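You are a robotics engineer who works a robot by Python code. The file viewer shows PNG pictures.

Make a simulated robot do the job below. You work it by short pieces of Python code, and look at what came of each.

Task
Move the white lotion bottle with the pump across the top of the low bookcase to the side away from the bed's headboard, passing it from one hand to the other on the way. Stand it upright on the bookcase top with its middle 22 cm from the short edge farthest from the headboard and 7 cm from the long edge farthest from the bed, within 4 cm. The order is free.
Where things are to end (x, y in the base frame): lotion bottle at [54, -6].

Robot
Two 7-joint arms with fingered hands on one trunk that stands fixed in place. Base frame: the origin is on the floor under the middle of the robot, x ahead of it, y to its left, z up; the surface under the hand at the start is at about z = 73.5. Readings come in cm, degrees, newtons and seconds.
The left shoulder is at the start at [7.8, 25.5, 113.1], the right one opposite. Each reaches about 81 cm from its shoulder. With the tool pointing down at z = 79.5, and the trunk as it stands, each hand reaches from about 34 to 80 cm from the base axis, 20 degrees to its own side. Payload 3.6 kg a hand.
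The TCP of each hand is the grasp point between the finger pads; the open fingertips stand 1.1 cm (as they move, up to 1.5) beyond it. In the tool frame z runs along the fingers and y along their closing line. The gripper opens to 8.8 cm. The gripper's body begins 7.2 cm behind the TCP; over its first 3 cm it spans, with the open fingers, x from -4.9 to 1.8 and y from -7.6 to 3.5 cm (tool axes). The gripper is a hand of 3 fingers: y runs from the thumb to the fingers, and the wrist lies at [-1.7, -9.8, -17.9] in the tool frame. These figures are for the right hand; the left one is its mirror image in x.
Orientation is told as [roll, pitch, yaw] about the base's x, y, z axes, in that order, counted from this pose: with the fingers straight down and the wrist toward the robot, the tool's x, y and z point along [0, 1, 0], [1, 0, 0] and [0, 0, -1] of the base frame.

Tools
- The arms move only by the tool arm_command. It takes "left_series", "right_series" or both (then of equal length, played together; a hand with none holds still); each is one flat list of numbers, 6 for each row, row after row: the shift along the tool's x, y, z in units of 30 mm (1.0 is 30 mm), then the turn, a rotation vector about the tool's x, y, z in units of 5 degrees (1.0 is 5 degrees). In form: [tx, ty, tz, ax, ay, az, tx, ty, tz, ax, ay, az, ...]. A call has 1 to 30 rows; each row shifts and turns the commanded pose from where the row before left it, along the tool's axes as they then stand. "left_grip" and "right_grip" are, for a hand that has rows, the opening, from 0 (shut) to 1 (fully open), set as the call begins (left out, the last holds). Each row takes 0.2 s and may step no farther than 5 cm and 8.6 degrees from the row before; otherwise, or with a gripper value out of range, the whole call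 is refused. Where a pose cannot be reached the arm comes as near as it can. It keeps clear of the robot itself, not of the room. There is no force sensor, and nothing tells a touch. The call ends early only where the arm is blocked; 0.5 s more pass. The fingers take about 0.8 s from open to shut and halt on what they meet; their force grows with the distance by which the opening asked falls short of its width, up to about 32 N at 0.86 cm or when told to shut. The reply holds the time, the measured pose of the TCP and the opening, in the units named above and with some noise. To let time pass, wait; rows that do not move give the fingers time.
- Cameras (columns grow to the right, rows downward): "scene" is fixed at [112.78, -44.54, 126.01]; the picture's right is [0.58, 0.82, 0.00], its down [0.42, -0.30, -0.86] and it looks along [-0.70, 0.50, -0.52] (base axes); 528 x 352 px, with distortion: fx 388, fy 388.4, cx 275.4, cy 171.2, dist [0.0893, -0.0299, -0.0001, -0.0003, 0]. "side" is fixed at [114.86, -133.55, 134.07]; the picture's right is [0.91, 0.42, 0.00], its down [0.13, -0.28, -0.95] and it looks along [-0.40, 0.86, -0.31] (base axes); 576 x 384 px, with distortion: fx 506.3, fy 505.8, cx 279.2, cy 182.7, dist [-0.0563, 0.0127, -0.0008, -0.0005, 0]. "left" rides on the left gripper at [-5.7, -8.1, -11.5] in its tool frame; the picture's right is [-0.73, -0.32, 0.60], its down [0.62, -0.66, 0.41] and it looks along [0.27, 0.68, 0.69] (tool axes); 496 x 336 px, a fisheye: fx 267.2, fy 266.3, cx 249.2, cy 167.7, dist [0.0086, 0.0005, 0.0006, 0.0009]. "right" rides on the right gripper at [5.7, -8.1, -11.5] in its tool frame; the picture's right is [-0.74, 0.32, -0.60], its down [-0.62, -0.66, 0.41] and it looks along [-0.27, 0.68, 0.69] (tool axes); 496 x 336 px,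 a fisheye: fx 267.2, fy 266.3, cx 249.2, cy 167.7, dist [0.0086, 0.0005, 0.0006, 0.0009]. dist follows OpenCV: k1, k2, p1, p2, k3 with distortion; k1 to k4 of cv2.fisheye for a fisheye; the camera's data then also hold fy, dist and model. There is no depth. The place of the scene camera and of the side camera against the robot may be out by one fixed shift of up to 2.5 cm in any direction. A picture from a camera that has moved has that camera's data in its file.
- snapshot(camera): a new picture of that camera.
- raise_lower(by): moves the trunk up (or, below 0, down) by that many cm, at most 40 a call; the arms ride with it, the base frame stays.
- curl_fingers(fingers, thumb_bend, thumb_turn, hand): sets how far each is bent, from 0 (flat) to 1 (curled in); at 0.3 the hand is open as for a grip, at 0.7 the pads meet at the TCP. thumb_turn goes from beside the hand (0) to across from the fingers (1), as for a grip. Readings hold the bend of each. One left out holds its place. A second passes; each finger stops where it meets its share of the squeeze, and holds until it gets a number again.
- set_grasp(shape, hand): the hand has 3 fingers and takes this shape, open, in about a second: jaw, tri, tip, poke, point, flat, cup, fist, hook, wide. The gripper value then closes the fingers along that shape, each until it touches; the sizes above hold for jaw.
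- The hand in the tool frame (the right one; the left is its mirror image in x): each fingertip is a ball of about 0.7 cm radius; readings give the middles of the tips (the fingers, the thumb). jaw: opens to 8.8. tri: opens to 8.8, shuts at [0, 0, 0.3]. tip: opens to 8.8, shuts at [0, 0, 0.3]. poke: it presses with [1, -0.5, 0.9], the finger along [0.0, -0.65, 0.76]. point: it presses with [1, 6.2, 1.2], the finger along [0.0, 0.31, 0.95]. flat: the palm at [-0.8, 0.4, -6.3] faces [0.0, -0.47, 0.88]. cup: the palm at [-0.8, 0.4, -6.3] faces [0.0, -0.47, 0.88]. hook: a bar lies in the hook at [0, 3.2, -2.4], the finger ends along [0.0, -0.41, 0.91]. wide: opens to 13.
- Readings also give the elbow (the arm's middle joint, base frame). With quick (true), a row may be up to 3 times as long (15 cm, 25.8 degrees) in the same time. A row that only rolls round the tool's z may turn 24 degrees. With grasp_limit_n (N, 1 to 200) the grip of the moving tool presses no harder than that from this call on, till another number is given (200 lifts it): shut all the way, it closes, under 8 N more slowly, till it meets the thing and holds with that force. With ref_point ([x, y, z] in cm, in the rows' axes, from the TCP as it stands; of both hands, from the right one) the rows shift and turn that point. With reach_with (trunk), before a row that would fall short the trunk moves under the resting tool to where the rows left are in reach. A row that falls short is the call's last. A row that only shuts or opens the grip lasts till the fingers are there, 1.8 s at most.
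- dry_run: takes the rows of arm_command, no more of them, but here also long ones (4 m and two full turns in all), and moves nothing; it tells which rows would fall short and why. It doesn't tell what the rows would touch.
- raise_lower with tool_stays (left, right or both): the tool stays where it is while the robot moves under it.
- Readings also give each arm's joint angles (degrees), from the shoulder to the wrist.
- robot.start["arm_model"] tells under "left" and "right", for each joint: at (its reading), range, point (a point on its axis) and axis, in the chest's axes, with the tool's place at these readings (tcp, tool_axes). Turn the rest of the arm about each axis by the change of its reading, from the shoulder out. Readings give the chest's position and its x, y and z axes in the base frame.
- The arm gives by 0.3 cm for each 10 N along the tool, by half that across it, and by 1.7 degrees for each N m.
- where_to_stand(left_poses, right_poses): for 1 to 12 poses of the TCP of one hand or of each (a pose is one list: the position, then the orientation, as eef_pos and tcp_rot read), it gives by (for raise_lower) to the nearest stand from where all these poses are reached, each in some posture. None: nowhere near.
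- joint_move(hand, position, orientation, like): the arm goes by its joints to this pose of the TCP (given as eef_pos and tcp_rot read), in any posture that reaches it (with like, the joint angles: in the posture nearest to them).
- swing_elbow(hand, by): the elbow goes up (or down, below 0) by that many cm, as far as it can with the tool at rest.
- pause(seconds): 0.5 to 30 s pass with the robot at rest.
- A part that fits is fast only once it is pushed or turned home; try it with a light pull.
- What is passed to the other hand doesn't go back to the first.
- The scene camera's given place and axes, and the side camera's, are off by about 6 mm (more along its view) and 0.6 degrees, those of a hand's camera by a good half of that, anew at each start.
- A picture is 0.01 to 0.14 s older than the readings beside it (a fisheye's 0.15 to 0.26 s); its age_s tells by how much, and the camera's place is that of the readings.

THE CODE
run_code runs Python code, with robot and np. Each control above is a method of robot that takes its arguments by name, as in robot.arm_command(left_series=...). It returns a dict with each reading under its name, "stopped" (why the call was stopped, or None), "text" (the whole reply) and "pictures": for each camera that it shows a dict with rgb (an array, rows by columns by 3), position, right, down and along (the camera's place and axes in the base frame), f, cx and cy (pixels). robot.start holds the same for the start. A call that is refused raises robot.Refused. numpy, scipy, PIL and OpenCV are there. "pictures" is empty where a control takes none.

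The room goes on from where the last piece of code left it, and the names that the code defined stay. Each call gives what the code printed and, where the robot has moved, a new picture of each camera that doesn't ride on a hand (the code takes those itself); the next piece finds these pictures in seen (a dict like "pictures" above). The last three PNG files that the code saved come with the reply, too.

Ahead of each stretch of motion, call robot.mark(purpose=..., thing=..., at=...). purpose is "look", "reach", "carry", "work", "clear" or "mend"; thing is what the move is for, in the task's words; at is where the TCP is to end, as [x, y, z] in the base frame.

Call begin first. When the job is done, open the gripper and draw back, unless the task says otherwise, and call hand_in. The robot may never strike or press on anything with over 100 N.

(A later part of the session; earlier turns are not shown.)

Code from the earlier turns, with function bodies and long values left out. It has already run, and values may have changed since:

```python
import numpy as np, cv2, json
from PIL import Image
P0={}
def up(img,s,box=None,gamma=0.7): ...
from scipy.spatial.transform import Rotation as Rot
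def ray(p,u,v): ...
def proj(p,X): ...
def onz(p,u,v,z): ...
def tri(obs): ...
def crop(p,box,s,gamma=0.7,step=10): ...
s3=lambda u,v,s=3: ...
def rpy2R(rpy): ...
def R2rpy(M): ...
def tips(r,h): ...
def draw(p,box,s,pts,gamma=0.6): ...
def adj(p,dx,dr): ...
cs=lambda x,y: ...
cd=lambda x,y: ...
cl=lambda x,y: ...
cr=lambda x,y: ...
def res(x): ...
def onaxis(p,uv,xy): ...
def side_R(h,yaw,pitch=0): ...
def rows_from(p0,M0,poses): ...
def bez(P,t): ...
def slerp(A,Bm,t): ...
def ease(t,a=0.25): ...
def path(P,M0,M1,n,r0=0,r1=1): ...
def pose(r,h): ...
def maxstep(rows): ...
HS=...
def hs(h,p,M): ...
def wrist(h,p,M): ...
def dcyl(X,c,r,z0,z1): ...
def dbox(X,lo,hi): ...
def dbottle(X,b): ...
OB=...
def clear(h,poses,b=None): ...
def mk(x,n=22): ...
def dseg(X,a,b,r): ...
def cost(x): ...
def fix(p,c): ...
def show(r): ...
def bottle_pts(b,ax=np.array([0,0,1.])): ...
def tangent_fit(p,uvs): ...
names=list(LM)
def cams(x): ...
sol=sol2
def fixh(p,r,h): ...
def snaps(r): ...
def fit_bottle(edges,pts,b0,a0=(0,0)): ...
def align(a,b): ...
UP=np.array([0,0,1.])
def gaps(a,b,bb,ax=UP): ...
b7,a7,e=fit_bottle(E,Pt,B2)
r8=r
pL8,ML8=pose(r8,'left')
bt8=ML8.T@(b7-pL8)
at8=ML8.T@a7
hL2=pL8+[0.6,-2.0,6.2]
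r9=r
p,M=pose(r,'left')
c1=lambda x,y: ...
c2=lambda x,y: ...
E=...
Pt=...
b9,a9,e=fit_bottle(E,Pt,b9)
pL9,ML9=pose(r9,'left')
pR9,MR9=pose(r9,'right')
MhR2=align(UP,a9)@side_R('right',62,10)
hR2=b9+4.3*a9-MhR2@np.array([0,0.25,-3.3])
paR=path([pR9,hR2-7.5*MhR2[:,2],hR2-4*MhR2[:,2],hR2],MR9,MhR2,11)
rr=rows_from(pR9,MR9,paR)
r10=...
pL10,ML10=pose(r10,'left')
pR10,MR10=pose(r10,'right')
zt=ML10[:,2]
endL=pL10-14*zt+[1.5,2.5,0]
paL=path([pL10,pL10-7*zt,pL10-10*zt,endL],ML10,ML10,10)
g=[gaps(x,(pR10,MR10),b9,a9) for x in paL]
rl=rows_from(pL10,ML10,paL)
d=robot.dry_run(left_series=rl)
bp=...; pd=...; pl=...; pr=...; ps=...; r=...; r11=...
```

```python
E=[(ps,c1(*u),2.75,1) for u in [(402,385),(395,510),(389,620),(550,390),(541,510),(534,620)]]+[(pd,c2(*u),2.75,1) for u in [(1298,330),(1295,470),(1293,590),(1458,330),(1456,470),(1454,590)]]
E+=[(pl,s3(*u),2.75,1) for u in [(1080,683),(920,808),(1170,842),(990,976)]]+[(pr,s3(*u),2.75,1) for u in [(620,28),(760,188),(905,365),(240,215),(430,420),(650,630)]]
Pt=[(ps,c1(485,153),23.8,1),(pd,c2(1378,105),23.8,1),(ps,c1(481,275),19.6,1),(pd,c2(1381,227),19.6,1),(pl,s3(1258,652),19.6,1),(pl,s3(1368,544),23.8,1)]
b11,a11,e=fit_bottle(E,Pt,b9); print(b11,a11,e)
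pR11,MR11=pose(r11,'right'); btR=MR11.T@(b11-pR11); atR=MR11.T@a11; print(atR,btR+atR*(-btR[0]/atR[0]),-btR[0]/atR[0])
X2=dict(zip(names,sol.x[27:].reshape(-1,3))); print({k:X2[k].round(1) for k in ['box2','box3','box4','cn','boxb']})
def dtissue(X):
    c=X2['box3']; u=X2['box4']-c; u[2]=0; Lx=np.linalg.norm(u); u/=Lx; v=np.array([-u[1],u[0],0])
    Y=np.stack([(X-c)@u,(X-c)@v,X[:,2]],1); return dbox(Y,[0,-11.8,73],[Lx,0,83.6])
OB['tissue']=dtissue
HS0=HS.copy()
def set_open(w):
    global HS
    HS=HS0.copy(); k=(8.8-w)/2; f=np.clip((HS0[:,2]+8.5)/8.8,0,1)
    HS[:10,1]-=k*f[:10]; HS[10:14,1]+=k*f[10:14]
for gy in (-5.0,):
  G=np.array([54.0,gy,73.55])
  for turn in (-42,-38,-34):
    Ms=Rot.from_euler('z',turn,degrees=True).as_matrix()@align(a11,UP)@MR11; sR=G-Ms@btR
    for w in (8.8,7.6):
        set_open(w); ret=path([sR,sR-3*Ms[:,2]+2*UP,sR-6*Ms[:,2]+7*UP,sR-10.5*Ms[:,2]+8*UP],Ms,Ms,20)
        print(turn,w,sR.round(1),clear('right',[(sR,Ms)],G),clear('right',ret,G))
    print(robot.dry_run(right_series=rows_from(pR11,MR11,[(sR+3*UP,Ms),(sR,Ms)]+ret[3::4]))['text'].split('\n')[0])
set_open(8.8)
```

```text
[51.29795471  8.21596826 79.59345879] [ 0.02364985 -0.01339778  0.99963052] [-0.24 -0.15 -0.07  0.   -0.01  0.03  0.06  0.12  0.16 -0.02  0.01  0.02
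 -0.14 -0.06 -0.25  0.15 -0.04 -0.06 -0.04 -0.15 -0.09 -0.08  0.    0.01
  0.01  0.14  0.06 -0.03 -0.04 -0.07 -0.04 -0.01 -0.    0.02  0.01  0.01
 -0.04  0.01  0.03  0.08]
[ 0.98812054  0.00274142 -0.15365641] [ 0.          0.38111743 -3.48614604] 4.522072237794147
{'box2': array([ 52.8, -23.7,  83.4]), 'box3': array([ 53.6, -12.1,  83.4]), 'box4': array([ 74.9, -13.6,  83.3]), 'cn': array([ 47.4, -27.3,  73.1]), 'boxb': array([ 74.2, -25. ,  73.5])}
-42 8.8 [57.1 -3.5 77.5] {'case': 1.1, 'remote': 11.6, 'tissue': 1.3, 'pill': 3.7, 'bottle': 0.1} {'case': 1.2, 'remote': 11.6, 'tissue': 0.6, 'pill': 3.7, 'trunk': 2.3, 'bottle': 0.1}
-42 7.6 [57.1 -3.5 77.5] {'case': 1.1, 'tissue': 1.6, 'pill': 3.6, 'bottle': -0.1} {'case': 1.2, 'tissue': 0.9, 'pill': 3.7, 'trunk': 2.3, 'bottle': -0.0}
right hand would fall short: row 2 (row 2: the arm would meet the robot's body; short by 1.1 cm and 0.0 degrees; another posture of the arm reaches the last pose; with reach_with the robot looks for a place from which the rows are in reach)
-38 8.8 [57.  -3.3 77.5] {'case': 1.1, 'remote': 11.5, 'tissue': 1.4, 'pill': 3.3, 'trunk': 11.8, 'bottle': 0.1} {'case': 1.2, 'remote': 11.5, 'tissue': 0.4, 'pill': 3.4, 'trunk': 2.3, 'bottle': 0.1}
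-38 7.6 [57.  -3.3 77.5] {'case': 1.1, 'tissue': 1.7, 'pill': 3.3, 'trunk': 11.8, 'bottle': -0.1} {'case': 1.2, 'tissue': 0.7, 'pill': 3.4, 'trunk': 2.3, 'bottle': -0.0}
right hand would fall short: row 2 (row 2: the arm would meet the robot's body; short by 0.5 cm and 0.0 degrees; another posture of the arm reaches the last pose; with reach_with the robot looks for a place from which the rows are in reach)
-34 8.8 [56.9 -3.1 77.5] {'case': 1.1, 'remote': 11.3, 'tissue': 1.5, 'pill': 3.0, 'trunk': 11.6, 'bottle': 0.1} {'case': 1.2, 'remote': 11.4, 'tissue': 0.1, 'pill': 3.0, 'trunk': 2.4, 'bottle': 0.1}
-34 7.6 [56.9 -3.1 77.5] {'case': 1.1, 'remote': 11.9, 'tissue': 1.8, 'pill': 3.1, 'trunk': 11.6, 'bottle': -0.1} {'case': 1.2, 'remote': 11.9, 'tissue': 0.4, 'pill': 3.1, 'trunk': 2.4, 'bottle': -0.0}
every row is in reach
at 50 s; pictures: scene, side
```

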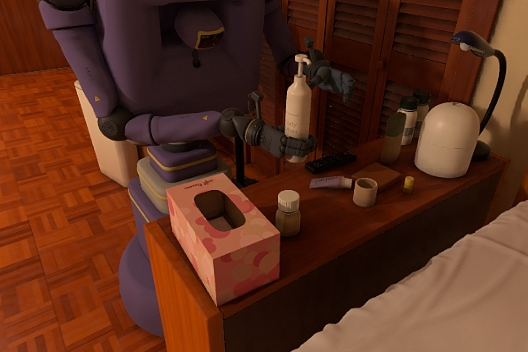

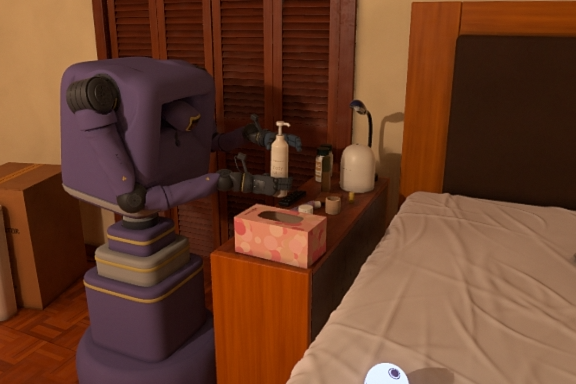

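```python
G=np.array([54.0,-4.9,73.55])
Ms=Rot.from_euler('z',-32,degrees=True).as_matrix()@align(a11,UP)@MR11; sR=G-Ms@btR
hov=sR+1.0*UP
paR=path([pR11,pR11+[1.0,-7,0],hov+[0,0.6,4.5],hov],MR11,Ms,15,0,0.85)
bc={}
for p,M in paR:
    X=bottle_pts(p+M@btR,M@atR)
    for k in ['remote','tissue','pill','case']: bc[k]=min(bc.get(k,99),float(OB[k](X).min().round(1)))
set_open(5.5); print(bc,clear('right',paR)); set_open(8.8)
ret=path([sR,sR-2*Ms[:,2]+1.2*UP,sR-1.5*Ms[:,2]+11*UP,sR-12*Ms[:,2]+9*UP+[1,-2,0]],Ms,Ms,14)
print([(clear('right',[x],G).get('tissue'),clear('right',[x],G).get('bottle')) for x in ret])
rr=rows_from(pR11,MR11,paR); print(maxstep(rr))
d=robot.dry_run(right_series=rows_from(pR11,MR11,paR+[(sR-0.3*UP,Ms)]+ret)); print(d['text'])
if 'every row is in reach' in d['text']:
    robot.mark(purpose='carry',thing='white lotion bottle with the pump',at=[float(v) for v in sR.round(1)])
    r=robot.arm_command(right_series=rr); show(r); r12=r
    ps,pd,pl,pr=snaps(r)
    p,M=pose(r,'right'); b12=p+M@btR; a12=M@atR; print(b12,a12)
    bp=bottle_pts(b12,a12)
    c1=lambda x,y:(180+(x+.5)/6-.5,70+(y+.5)/6-.5)
    c2=lambda x,y:(210+(x-840+.5)/9-.5,130+(y+.5)/9-.5)
    Image.fromarray(np.hstack([draw(ps,(180,70,320,220),6,bp),draw(pd,(210,130,320,230),9,bp)])).save('b.png')
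    Image.fromarray(draw(pl,(0,0,496,336),3,bp)).save('a.png')
    Image.fromarray(draw(pr,(0,0,496,336),3,bp)).save('c.png')
```

```text
{'remote': 5.2, 'tissue': 4.4, 'pill': 6.3, 'case': 1.1} {'case': 2.1, 'remote': 7.6, 'tissue': 2.1, 'pill': 3.2, 'trunk': 10.1}
[(1.6, 0.1), (1.5, 0.3), (1.3, 0.4), (1.1, 0.5), (0.8, 0.7), (0.4, 1.0), (-0.1, 1.1), (0.3, 1.2), (1.1, 1.4), (2.0, 1.7), (2.7, 2.8), (3.3, 4.1), (3.8, 5.0), (4.0, 5.4)]
(np.float64(1.8), np.float64(3.35))
every row is in reach
right fingertips at the last pose, as now bent (base frame): [[48.3, -11.9, 89.2], [48.0, -12.0, 87.3], [46.7, -9.4, 88.2]]
stopped None
time_s: 53.4
left_eef_pos: [48.03, 19.4, 92.67]
left_tcp_rot: [-79.9, -0.3, 30.0]
left_gripper_width: 8.81
left_shape: jaw
left_bend: [0.3, 0.34, 0.97]
left_fingertips: [[-1.08, 5.11, 0.37], [0.94, 5.12, 0.41], [-0.04, -5.09, 0.12]]
left_joint angles: [-3.6, 30.7, -7.2, 132.5, 20.8, -29.5, 92.3]
left_elbow: [4.91, 41.35, 86.28]
right_eef_pos: [56.9, -2.98, 78.32]
right_tcp_rot: [81.4, 0.1, -60.0]
right_gripper_width: 2.32
right_shape: jaw
right_bend: [0.67, 0.6, 1.0]
right_fingertips: [[1.02, 1.21, 0.06], [-0.95, 1.15, 0.12], [0.07, -1.74, 0.03]]
right_joint angles: [18.0, -1.0, -43.2, 82.1, -75.9, -50.5, 169.8]
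right_elbow: [14.75, -22.9, 82.79]
right joints allow a turn about the tool's z of: [20.0, -340.0]
trunk travel left (down, up): [-27.5, 48.2]
chest position: [6.16, 0.04, 113.27]
chest axes: [[0.9881, -0.0001, -0.1537], [0.0, 1.0, -0.0007], [0.1537, 0.0007, 0.9881]]
[54.11205313 -5.00732025 74.31864867] [-0.0013678  -0.00597052  0.99998124]
at 53 s; pictures: scene, side, b.png, a.png, c.png
```

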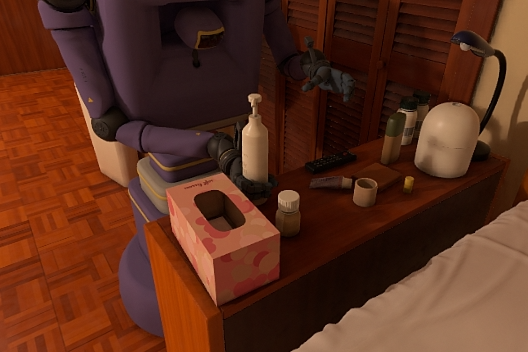

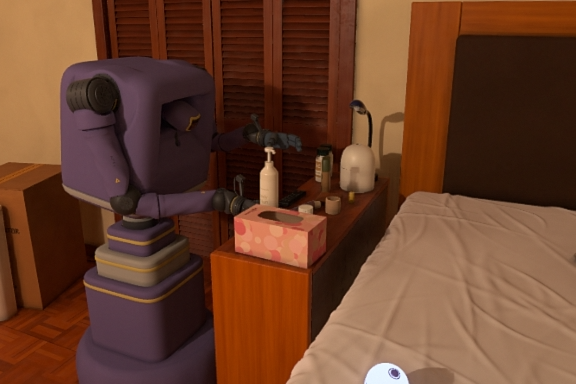

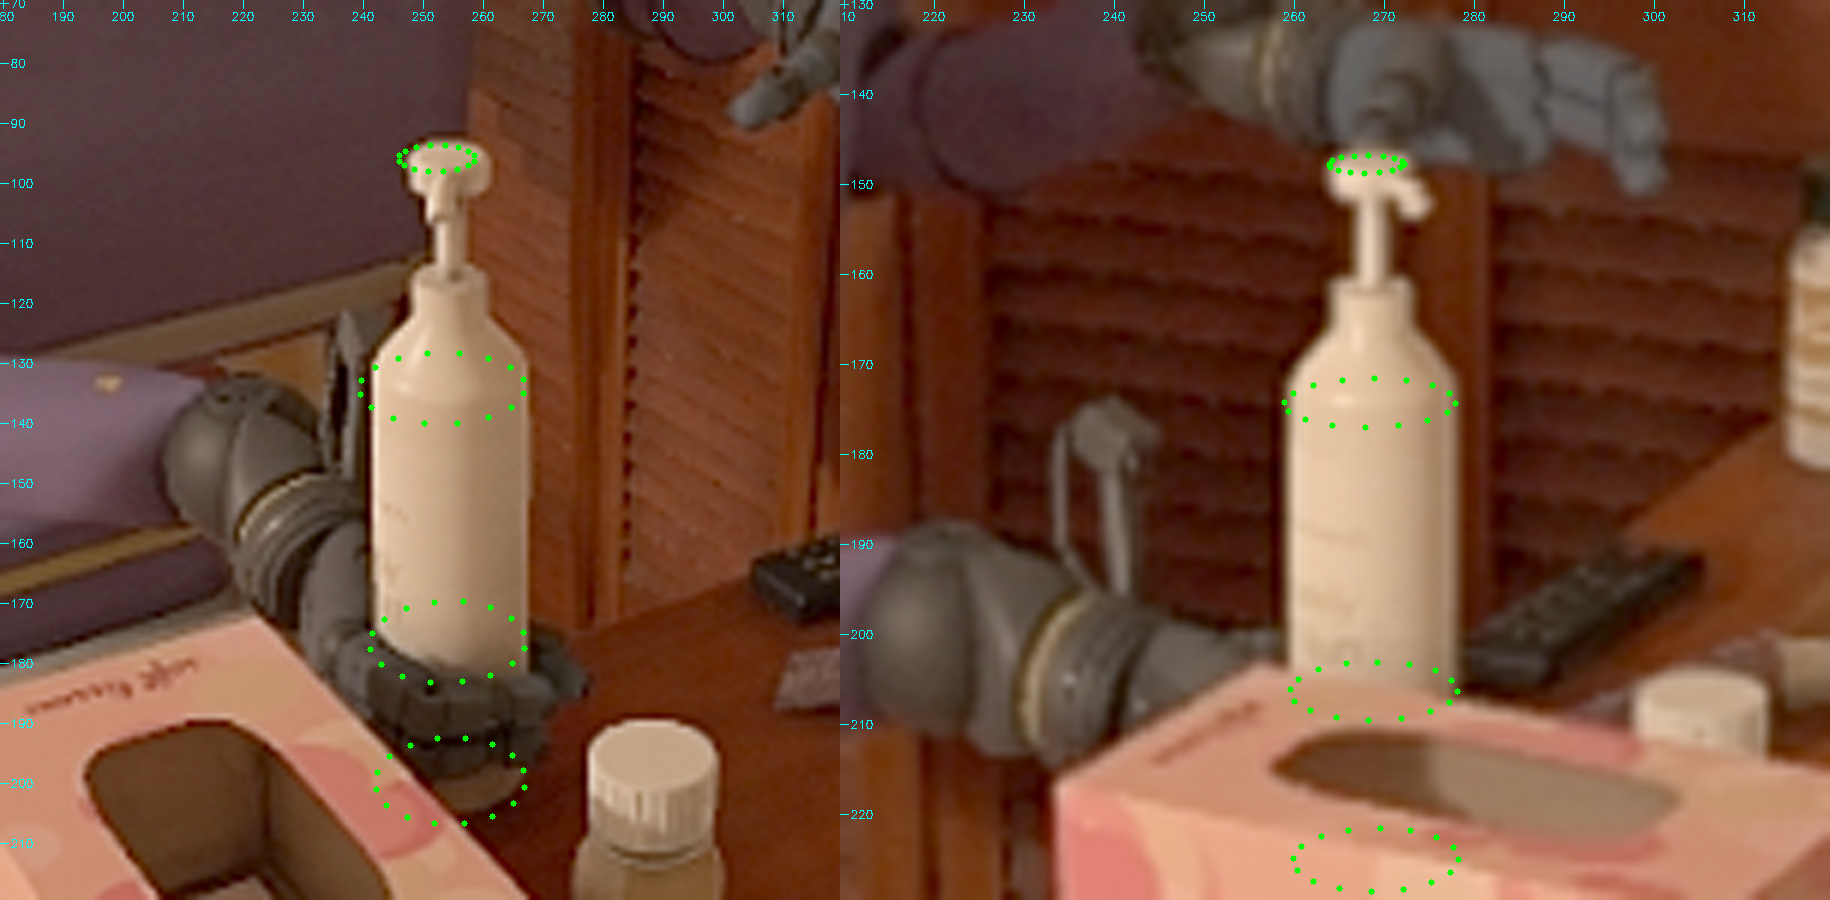

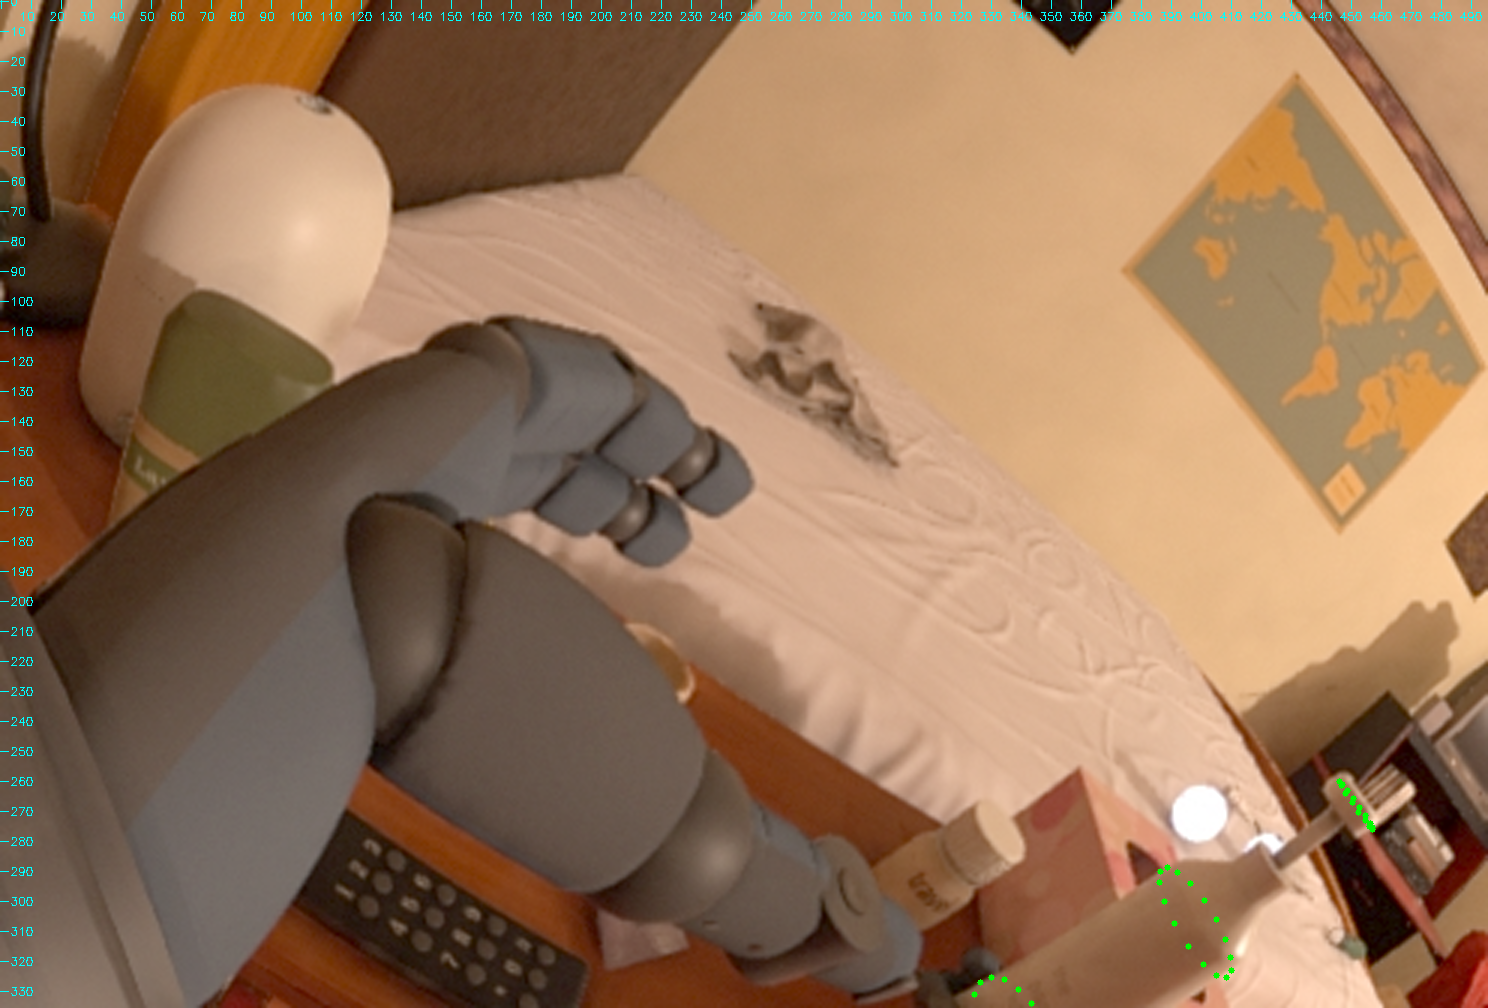

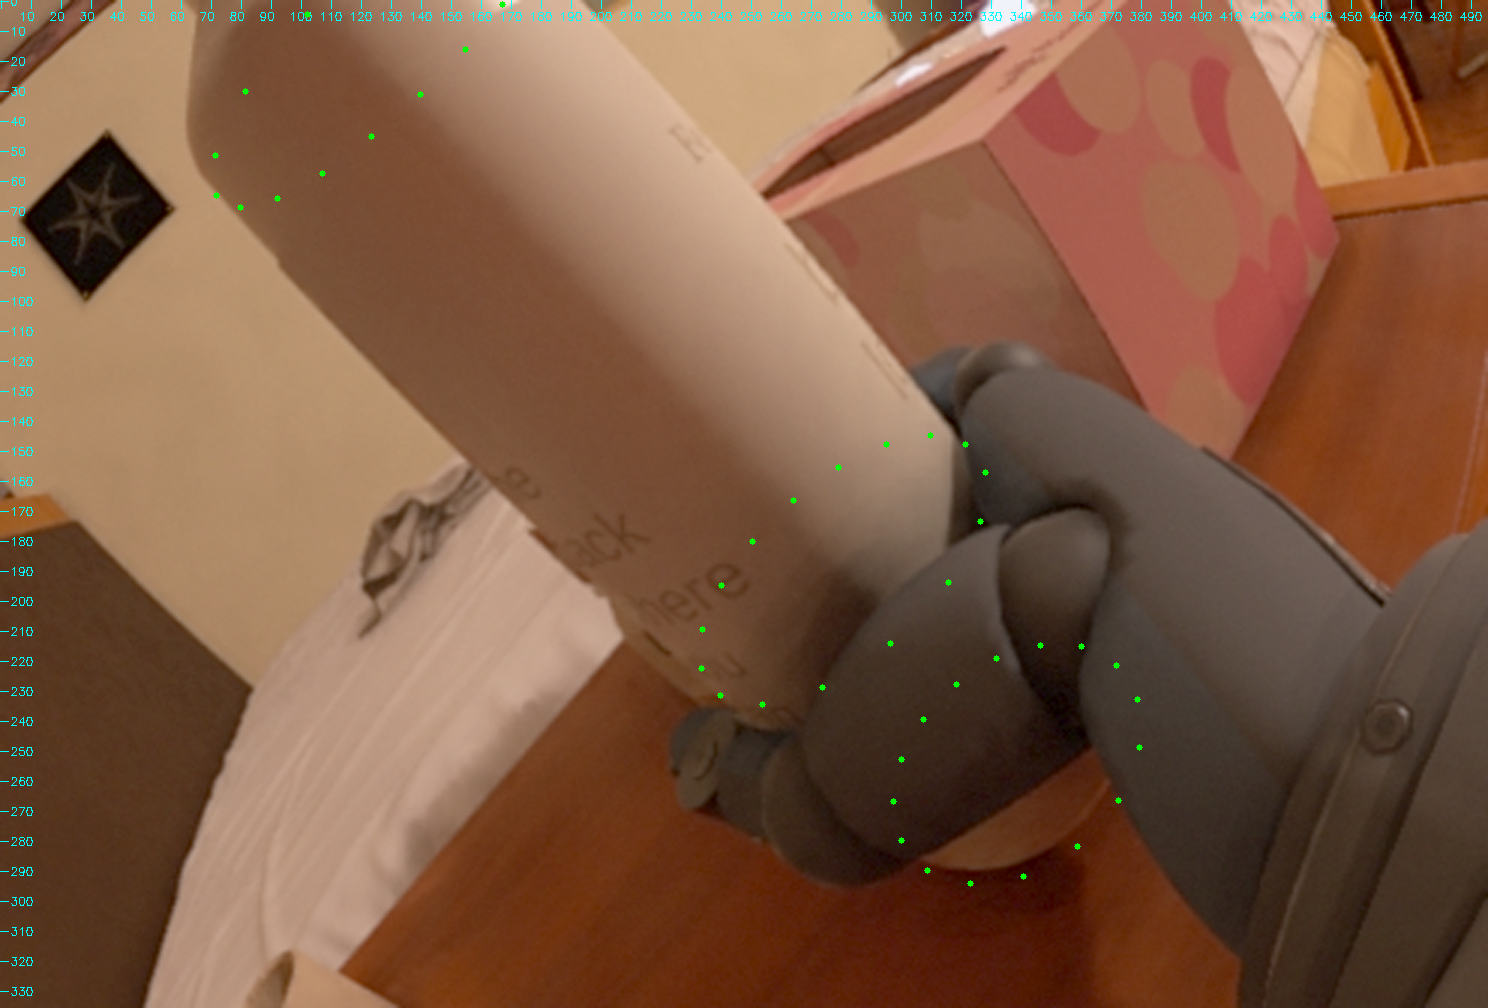

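```python
E=[(ps,c1(*u),2.75,1) for u in [(371,385),(372,500),(375,610),(529,385),(529,500),(528,610)]]+[(pd,c2(*u),2.75,1) for u in [(1286,400),(1286,520),(1288,640),(1457,400),(1458,520),(1459,640)]]
E+=[(pl,s3(*u),2.75,1) for u in [(1110,905),(1010,965)]]+[(pr,s3(*u),2.75,1) for u in [(620,32),(760,192),(905,365),(240,218),(430,422)]]
Pt=[(ps,c1(448,155),23.8,1),(pd,c2(1370,160),23.8,1),(ps,c1(449,275),19.6,1),(pd,c2(1372,283),19.6,1),(pl,s3(1274,865),19.6,1),(pl,s3(1356,800),23.8,1)]
b12,a12,e=fit_bottle(E,Pt,b12); print(b12,a12,np.abs(e).max())
pR12,MR12=pose(r12,'right')
dz=float(np.clip(b12[2]-73.55+0.15,0.85,1.25)); print(dz)
paR=path([pR12,pR12-dz*UP],MR12,MR12,4)
pr_before=pr
r=robot.arm_command(right_series=rows_from(pR12,MR12,paR)); show(r); r13=r
print('went down',pR12[2]-r['right_eef_pos'][2])
ps,pd,pl,pr=snaps(r)
bp=bottle_pts(np.r_[b12[:2],73.55])
Image.fromarray(np.hstack([draw(ps,(180,70,320,220),6,bp),draw(pd,(210,130,320,230),9,bp)])).save('b.png')
Image.fromarray(np.hstack([crop(pr_before,(180,130,420,336),4),crop(pr,(180,130,420,336),4)])).save('c.png')
```

```text
[54.04661526 -4.9538305  74.47630786] [0.00324721 0.0031283  0.99998983] 0.24
1.0763078604158465
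stopped None
time_s: 55.0
left_eef_pos: [47.88, 19.21, 92.57]
left_tcp_rot: [-79.9, -0.3, 30.0]
left_gripper_width: 8.81
left_shape: jaw
left_bend: [0.3, 0.34, 0.97]
left_fingertips: [[-1.08, 5.11, 0.37], [0.94, 5.12, 0.41], [-0.04, -5.09, 0.12]]
left_joint angles: [-3.6, 30.7, -7.2, 132.4, 20.8, -29.5, 92.3]
left_elbow: [4.91, 41.35, 86.28]
right_eef_pos: [56.87, -3.02, 77.49]
right_tcp_rot: [81.2, 0.1, -60.0]
right_gripper_width: 2.3
right_shape: jaw
right_bend: [0.67, 0.6, 1.0]
right_fingertips: [[1.02, 1.21, 0.06], [-0.95, 1.15, 0.12], [0.07, -1.74, 0.03]]
right_joint angles: [18.3, -1.1, -43.5, 80.0, -77.2, -50.3, 172.1]
right_elbow: [15.14, -22.85, 82.66]
right joints allow a turn about the tool's z of: [20.0, 0.0]
trunk travel left (down, up): [-27.5, 48.2]
chest position: [6.01, 0.03, 113.28]
chest axes: [[0.9882, -0.0001, -0.153], [0.0, 1.0, -0.0007], [0.153, 0.0007, 0.9882]]
went down 0.8299999999999983
at 55 s; pictures: scene, side, b.png, c.png
```

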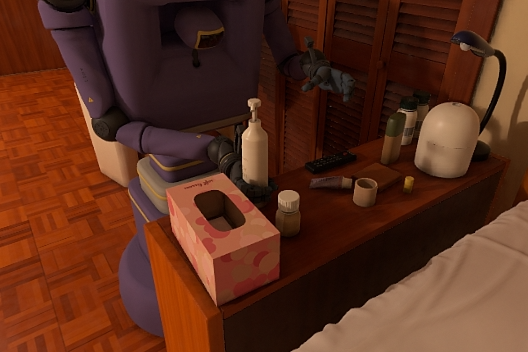

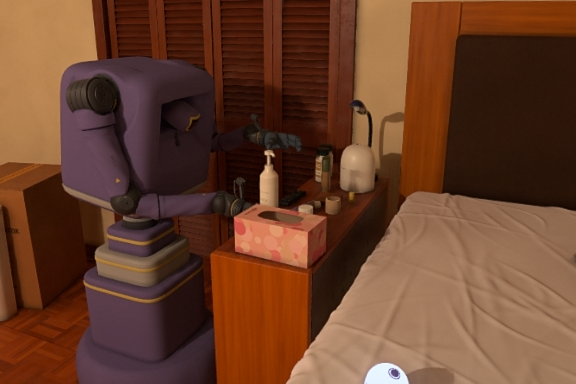

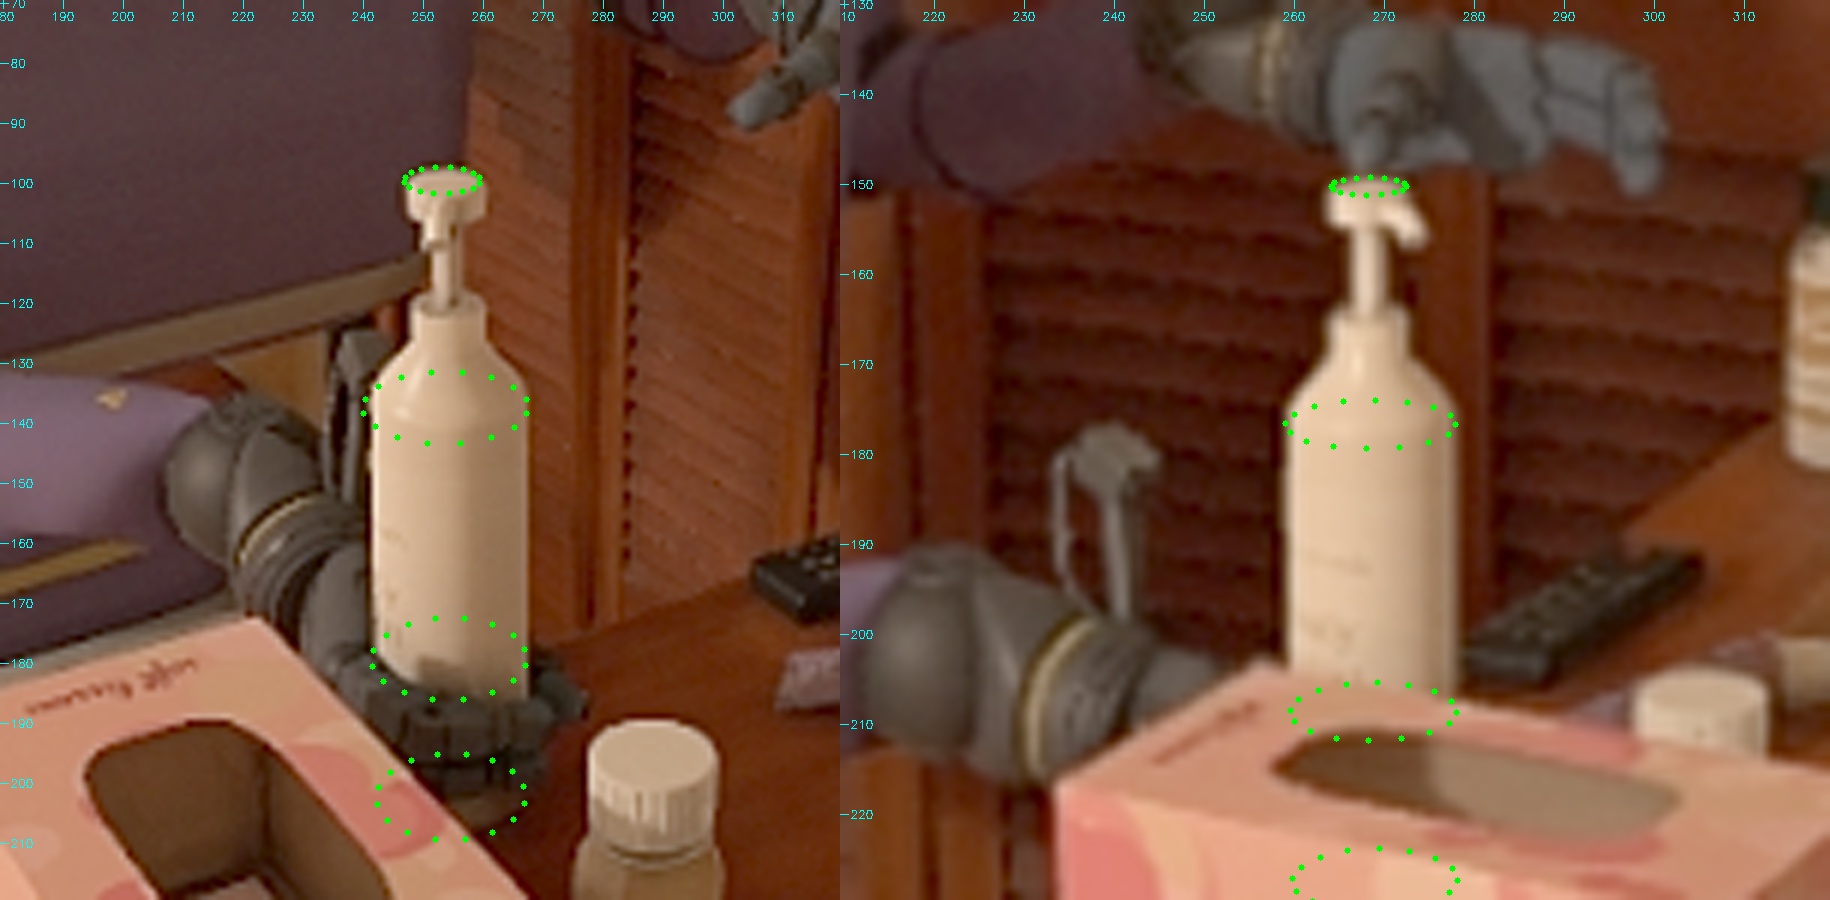

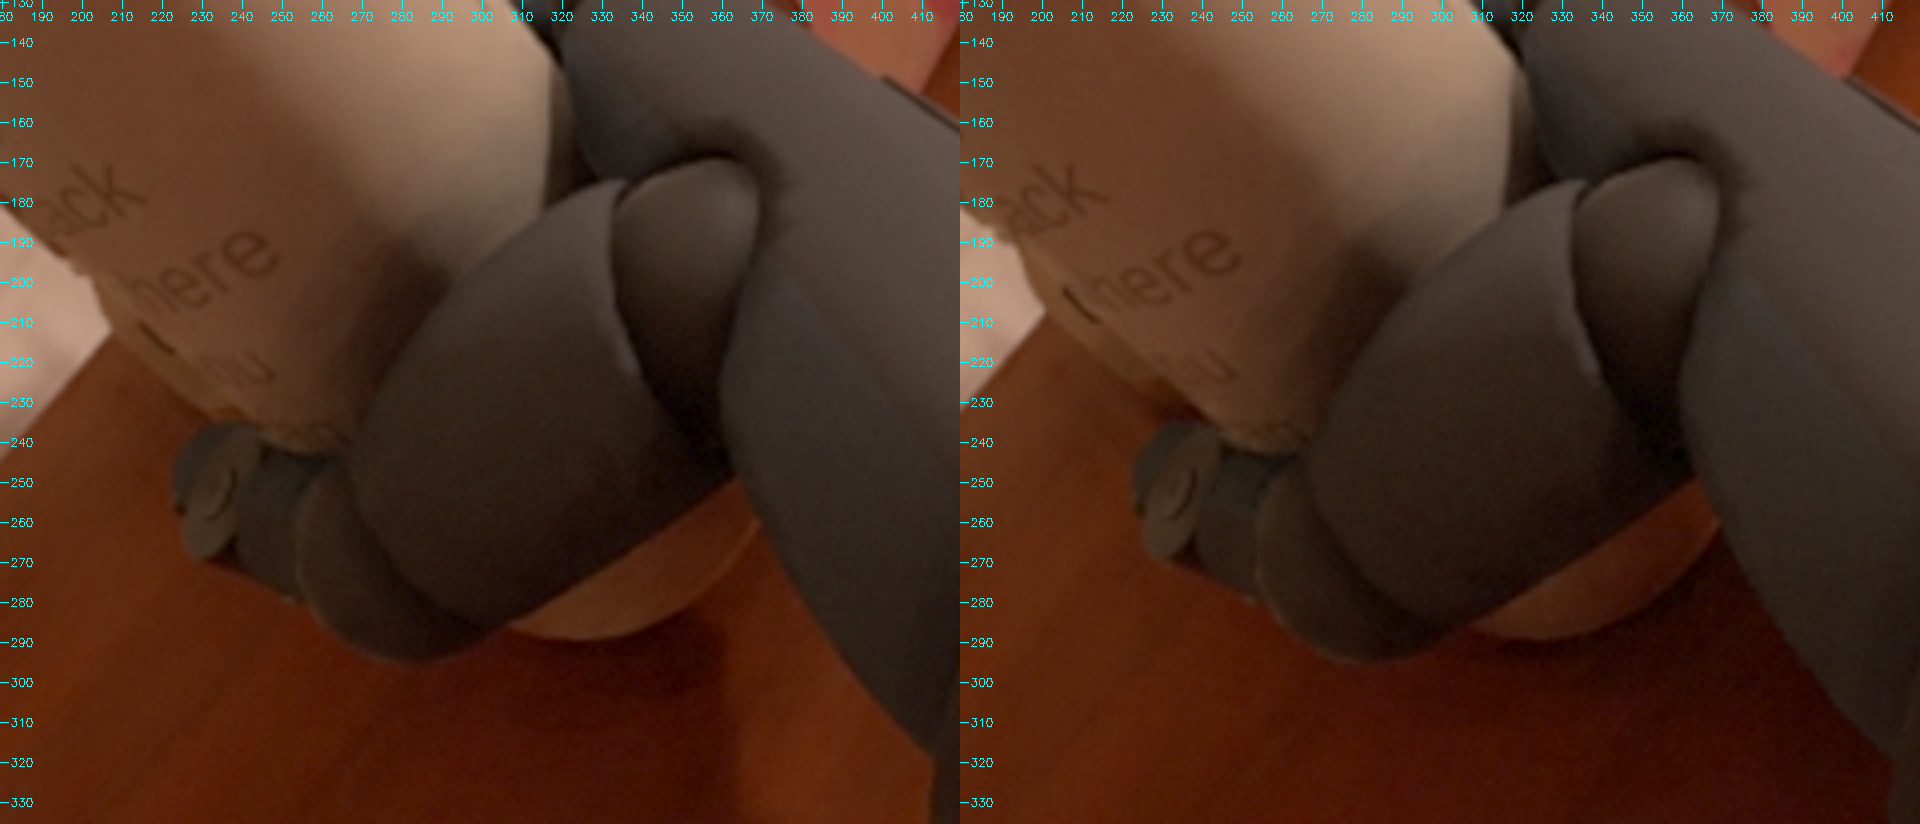

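```python
pR13,MR13=pose(r13,'right'); Gb=np.r_[(pR13+MR13@btR)[:2],73.55]; z=MR13[:,2]
from scipy.special import comb
ctrl=[pR13,pR13-1.6*z+0.6*UP,pR13-0.5*z+7*UP,pR13-0.5*z+11*UP,pR13-7*z+9.5*UP,pR13-12.5*z+8.5*UP+[1.2,-2.2,0]]
ret=path(ctrl,MR13,MR13,16)
cl_=[clear('right',[x],Gb) for x in ret]; print([(c.get('tissue'),c.get('bottle')) for c in cl_],ret[-1][0],cl_[-1])
rr=rows_from(pR13,MR13,ret); print(maxstep(rr)); d=robot.dry_run(right_series=rr); print(d['text'])
if 'every row is in reach' in d['text'] and min(c.get('tissue',9) for c in cl_)>0.6:
    robot.mark(purpose='clear',thing='white lotion bottle with the pump',at=[float(v) for v in ret[-1][0].round(1)])
    r=robot.arm_command(right_series=[0.]*6,right_grip=1.0); show(r); r14=r
    ps,pd,pl,pr=snaps(r)
    bp=bottle_pts(Gb)
    Image.fromarray(np.hstack([draw(ps,(180,70,320,220),6,bp),draw(pd,(210,130,320,230),9,bp)])).save('b.png')
    Image.fromarray(draw(pr,(0,0,496,336),3,bp)).save('c.png')
```

```text
[(1.5, 0.1), (1.4, 0.3), (1.2, 0.3), (1.1, 0.4), (1.0, 0.5), (0.9, 0.6), (0.7, 0.7), (0.8, 0.9), (1.4, 1.2), (2.0, 1.4), (2.4, 1.8), (2.4, 2.6), (2.8, 3.8), (3.3, 4.8), (3.6, 5.5), (3.7, 5.7)] [ 47.37378278 -11.39931786  87.90232004] {'tissue': 3.7, 'trunk': 2.1, 'bottle': 5.7}
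(np.float64(2.05), np.float64(0.0))
every row is in reach
right fingertips at the last pose, as now bent (base frame): [[48.1, -12.2, 88.8], [47.9, -12.4, 86.8], [46.5, -9.8, 87.8]]
stopped None
time_s: 56.6
left_eef_pos: [47.91, 19.2, 92.57]
left_tcp_rot: [-79.9, -0.3, 30.0]
left_gripper_width: 8.81
left_shape: jaw
left_bend: [0.3, 0.34, 0.97]
left_fingertips: [[-1.08, 5.11, 0.37], [0.94, 5.12, 0.41], [-0.04, -5.09, 0.12]]
left_joint angles: [-3.6, 30.7, -7.2, 132.5, 20.8, -29.5, 92.3]
left_elbow: [4.91, 41.35, 86.28]
right_eef_pos: [56.85, -3.04, 77.38]
right_tcp_rot: [81.1, 0.0, -60.1]
right_gripper_width: 8.11
right_shape: jaw
right_bend: [0.3, 0.36, 1.0]
right_fingertips: [[0.98, 5.1, 0.28], [-0.99, 5.1, 0.36], [0.02, -5.16, 0.15]]
right_joint angles: [18.3, -1.1, -43.4, 79.9, -77.0, -50.2, 172.0]
right_elbow: [15.14, -22.85, 82.66]
right joints allow a turn about the tool's z of: [20.0, 0.0]
trunk travel left (down, up): [-27.5, 48.2]
chest position: [6.04, 0.03, 113.27]
chest axes: [[0.9882, -0.0001, -0.1534], [0.0, 1.0, -0.0007], [0.1534, 0.0007, 0.9882]]
at 57 s; pictures: scene, side, b.png, c.png
```

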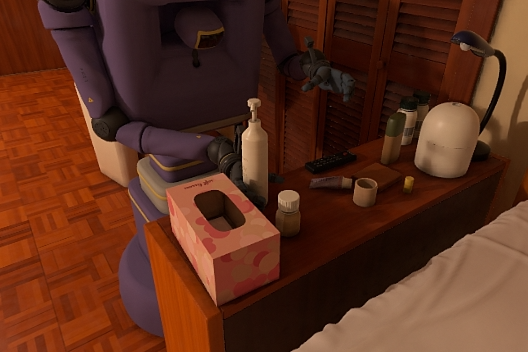

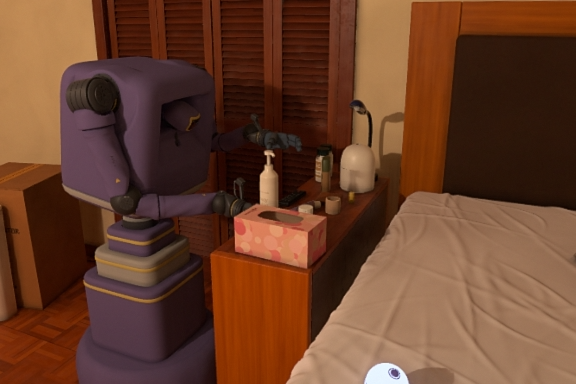

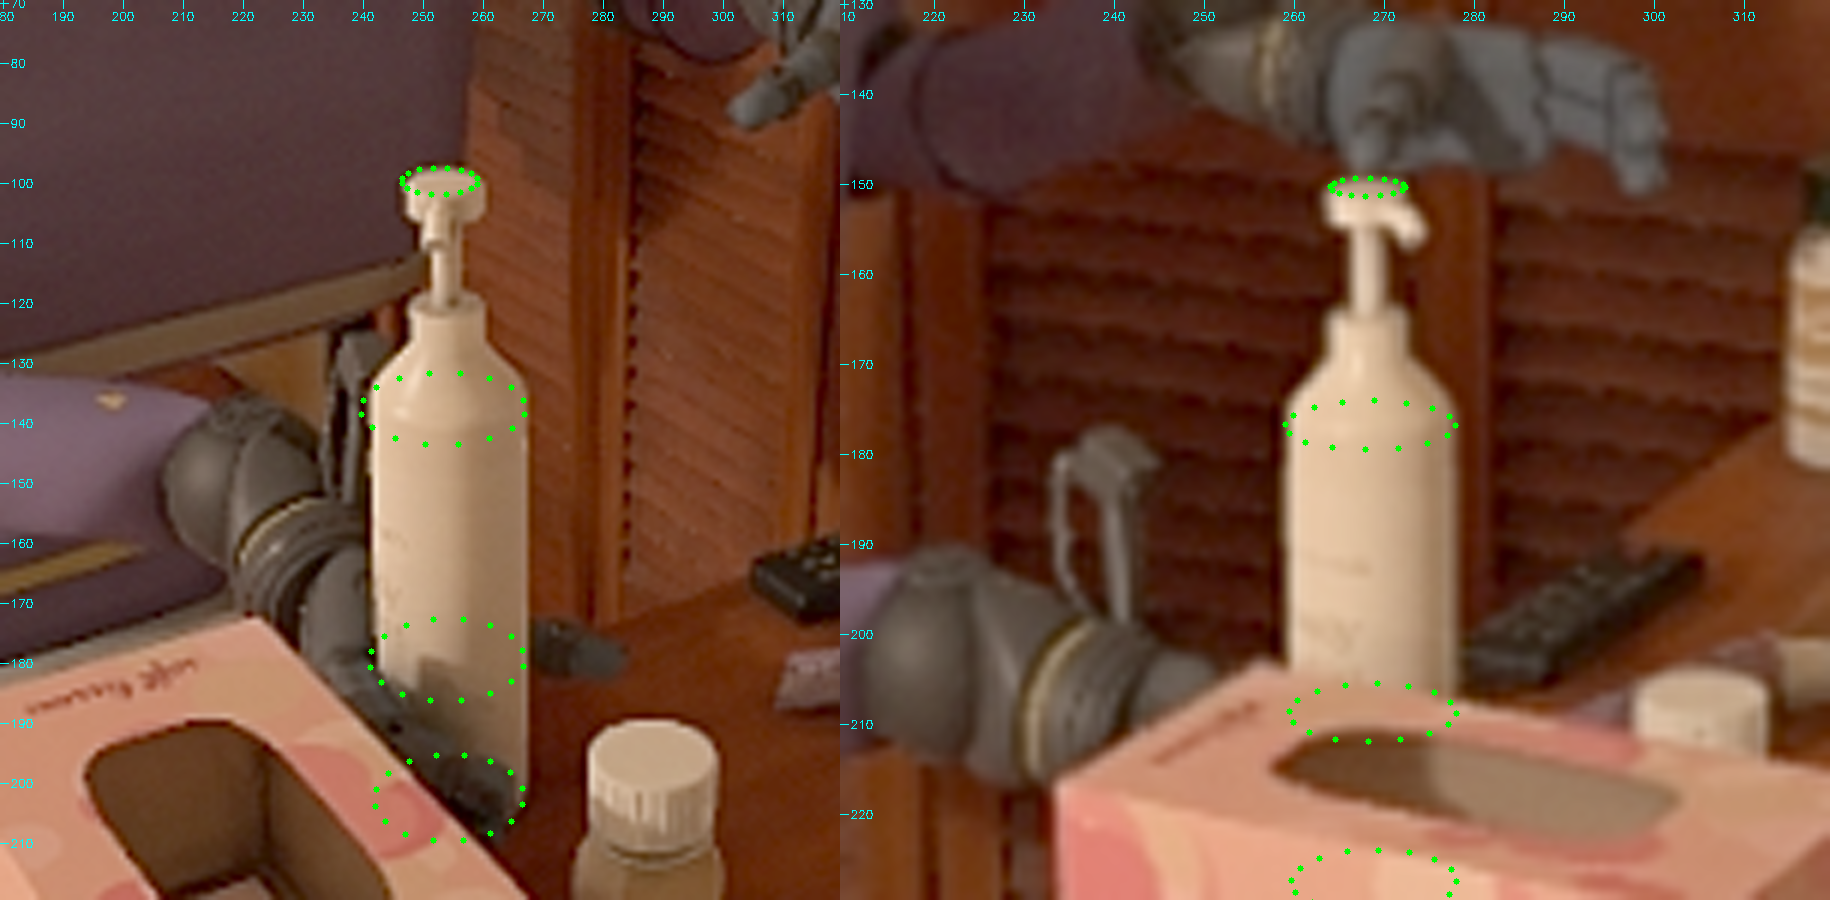

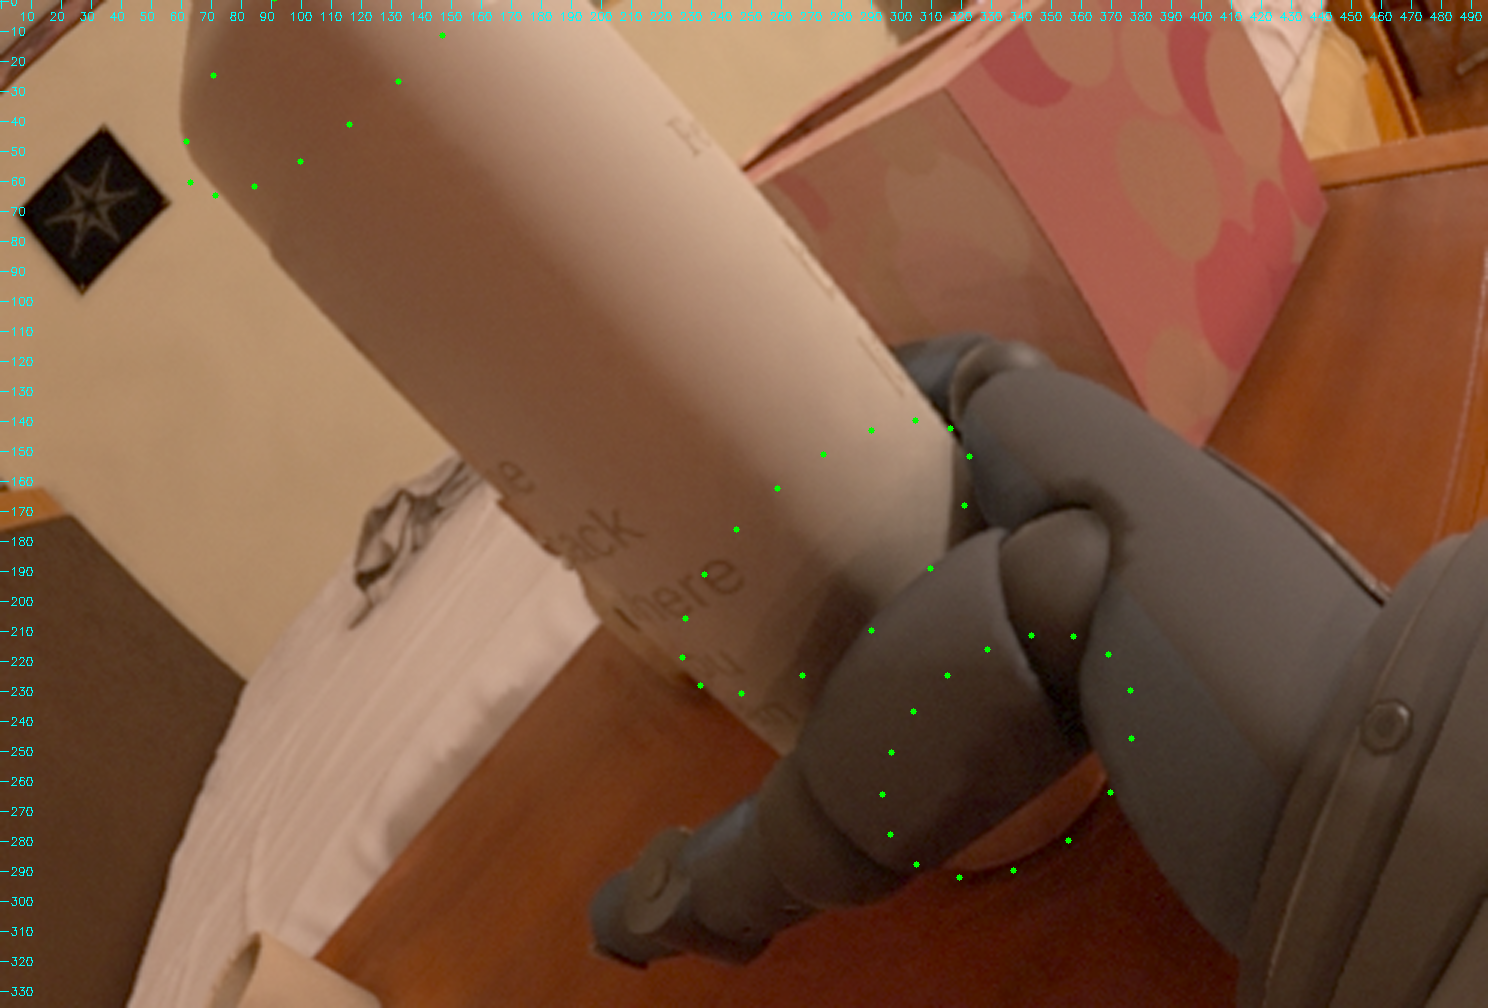

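```python
r=robot.arm_command(right_series=rr); show(r); r15=r
ps,pd,pl,pr=snaps(r)
bp=bottle_pts(Gb)
Image.fromarray(np.hstack([draw(ps,(180,70,320,220),6,bp),draw(pd,(210,130,320,230),9,bp)])).save('b.png')
Image.fromarray(np.vstack([draw(pl,(0,0,496,336),2,bp),draw(pr,(0,0,496,336),2,bp)])).save('c.png')
Image.fromarray(np.vstack([up(P0['scene']['rgb'],3,(130,20,528,320)),up(ps['rgb'],3,(130,20,528,320))])).save('a.png')
```

```text
stopped None
time_s: 62.7
left_eef_pos: [47.91, 19.18, 92.57]
left_tcp_rot: [-79.9, -0.3, 30.0]
left_gripper_width: 8.81
left_shape: jaw
left_bend: [0.3, 0.34, 0.97]
left_fingertips: [[-1.08, 5.11, 0.37], [0.94, 5.12, 0.41], [-0.04, -5.09, 0.12]]
left_joint angles: [-3.5, 30.7, -7.2, 132.4, 20.8, -29.5, 92.3]
left_elbow: [4.91, 41.35, 86.28]
right_eef_pos: [47.35, -11.33, 87.84]
right_tcp_rot: [81.1, 0.0, -60.1]
right_gripper_width: 8.04
right_shape: jaw
right_bend: [0.3, 0.37, 0.98]
right_fingertips: [[0.98, 5.1, 0.28], [-0.99, 5.1, 0.36], [0.02, -5.16, 0.15]]
right_joint angles: [1.4, 13.8, -40.0, 123.9, -61.2, -56.6, 146.1]
right_elbow: [6.15, -31.09, 82.59]
right joints allow a turn about the tool's z of: [50.0, -340.0]
trunk travel left (down, up): [-27.5, 48.2]
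chest position: [6.01, -0.0, 113.27]
chest axes: [[0.9882, -0.0001, -0.1531], [0.0, 1.0, -0.0004], [0.1531, 0.0004, 0.9882]]
at 63 s; pictures: scene, side, b.png, c.png, a.png
```

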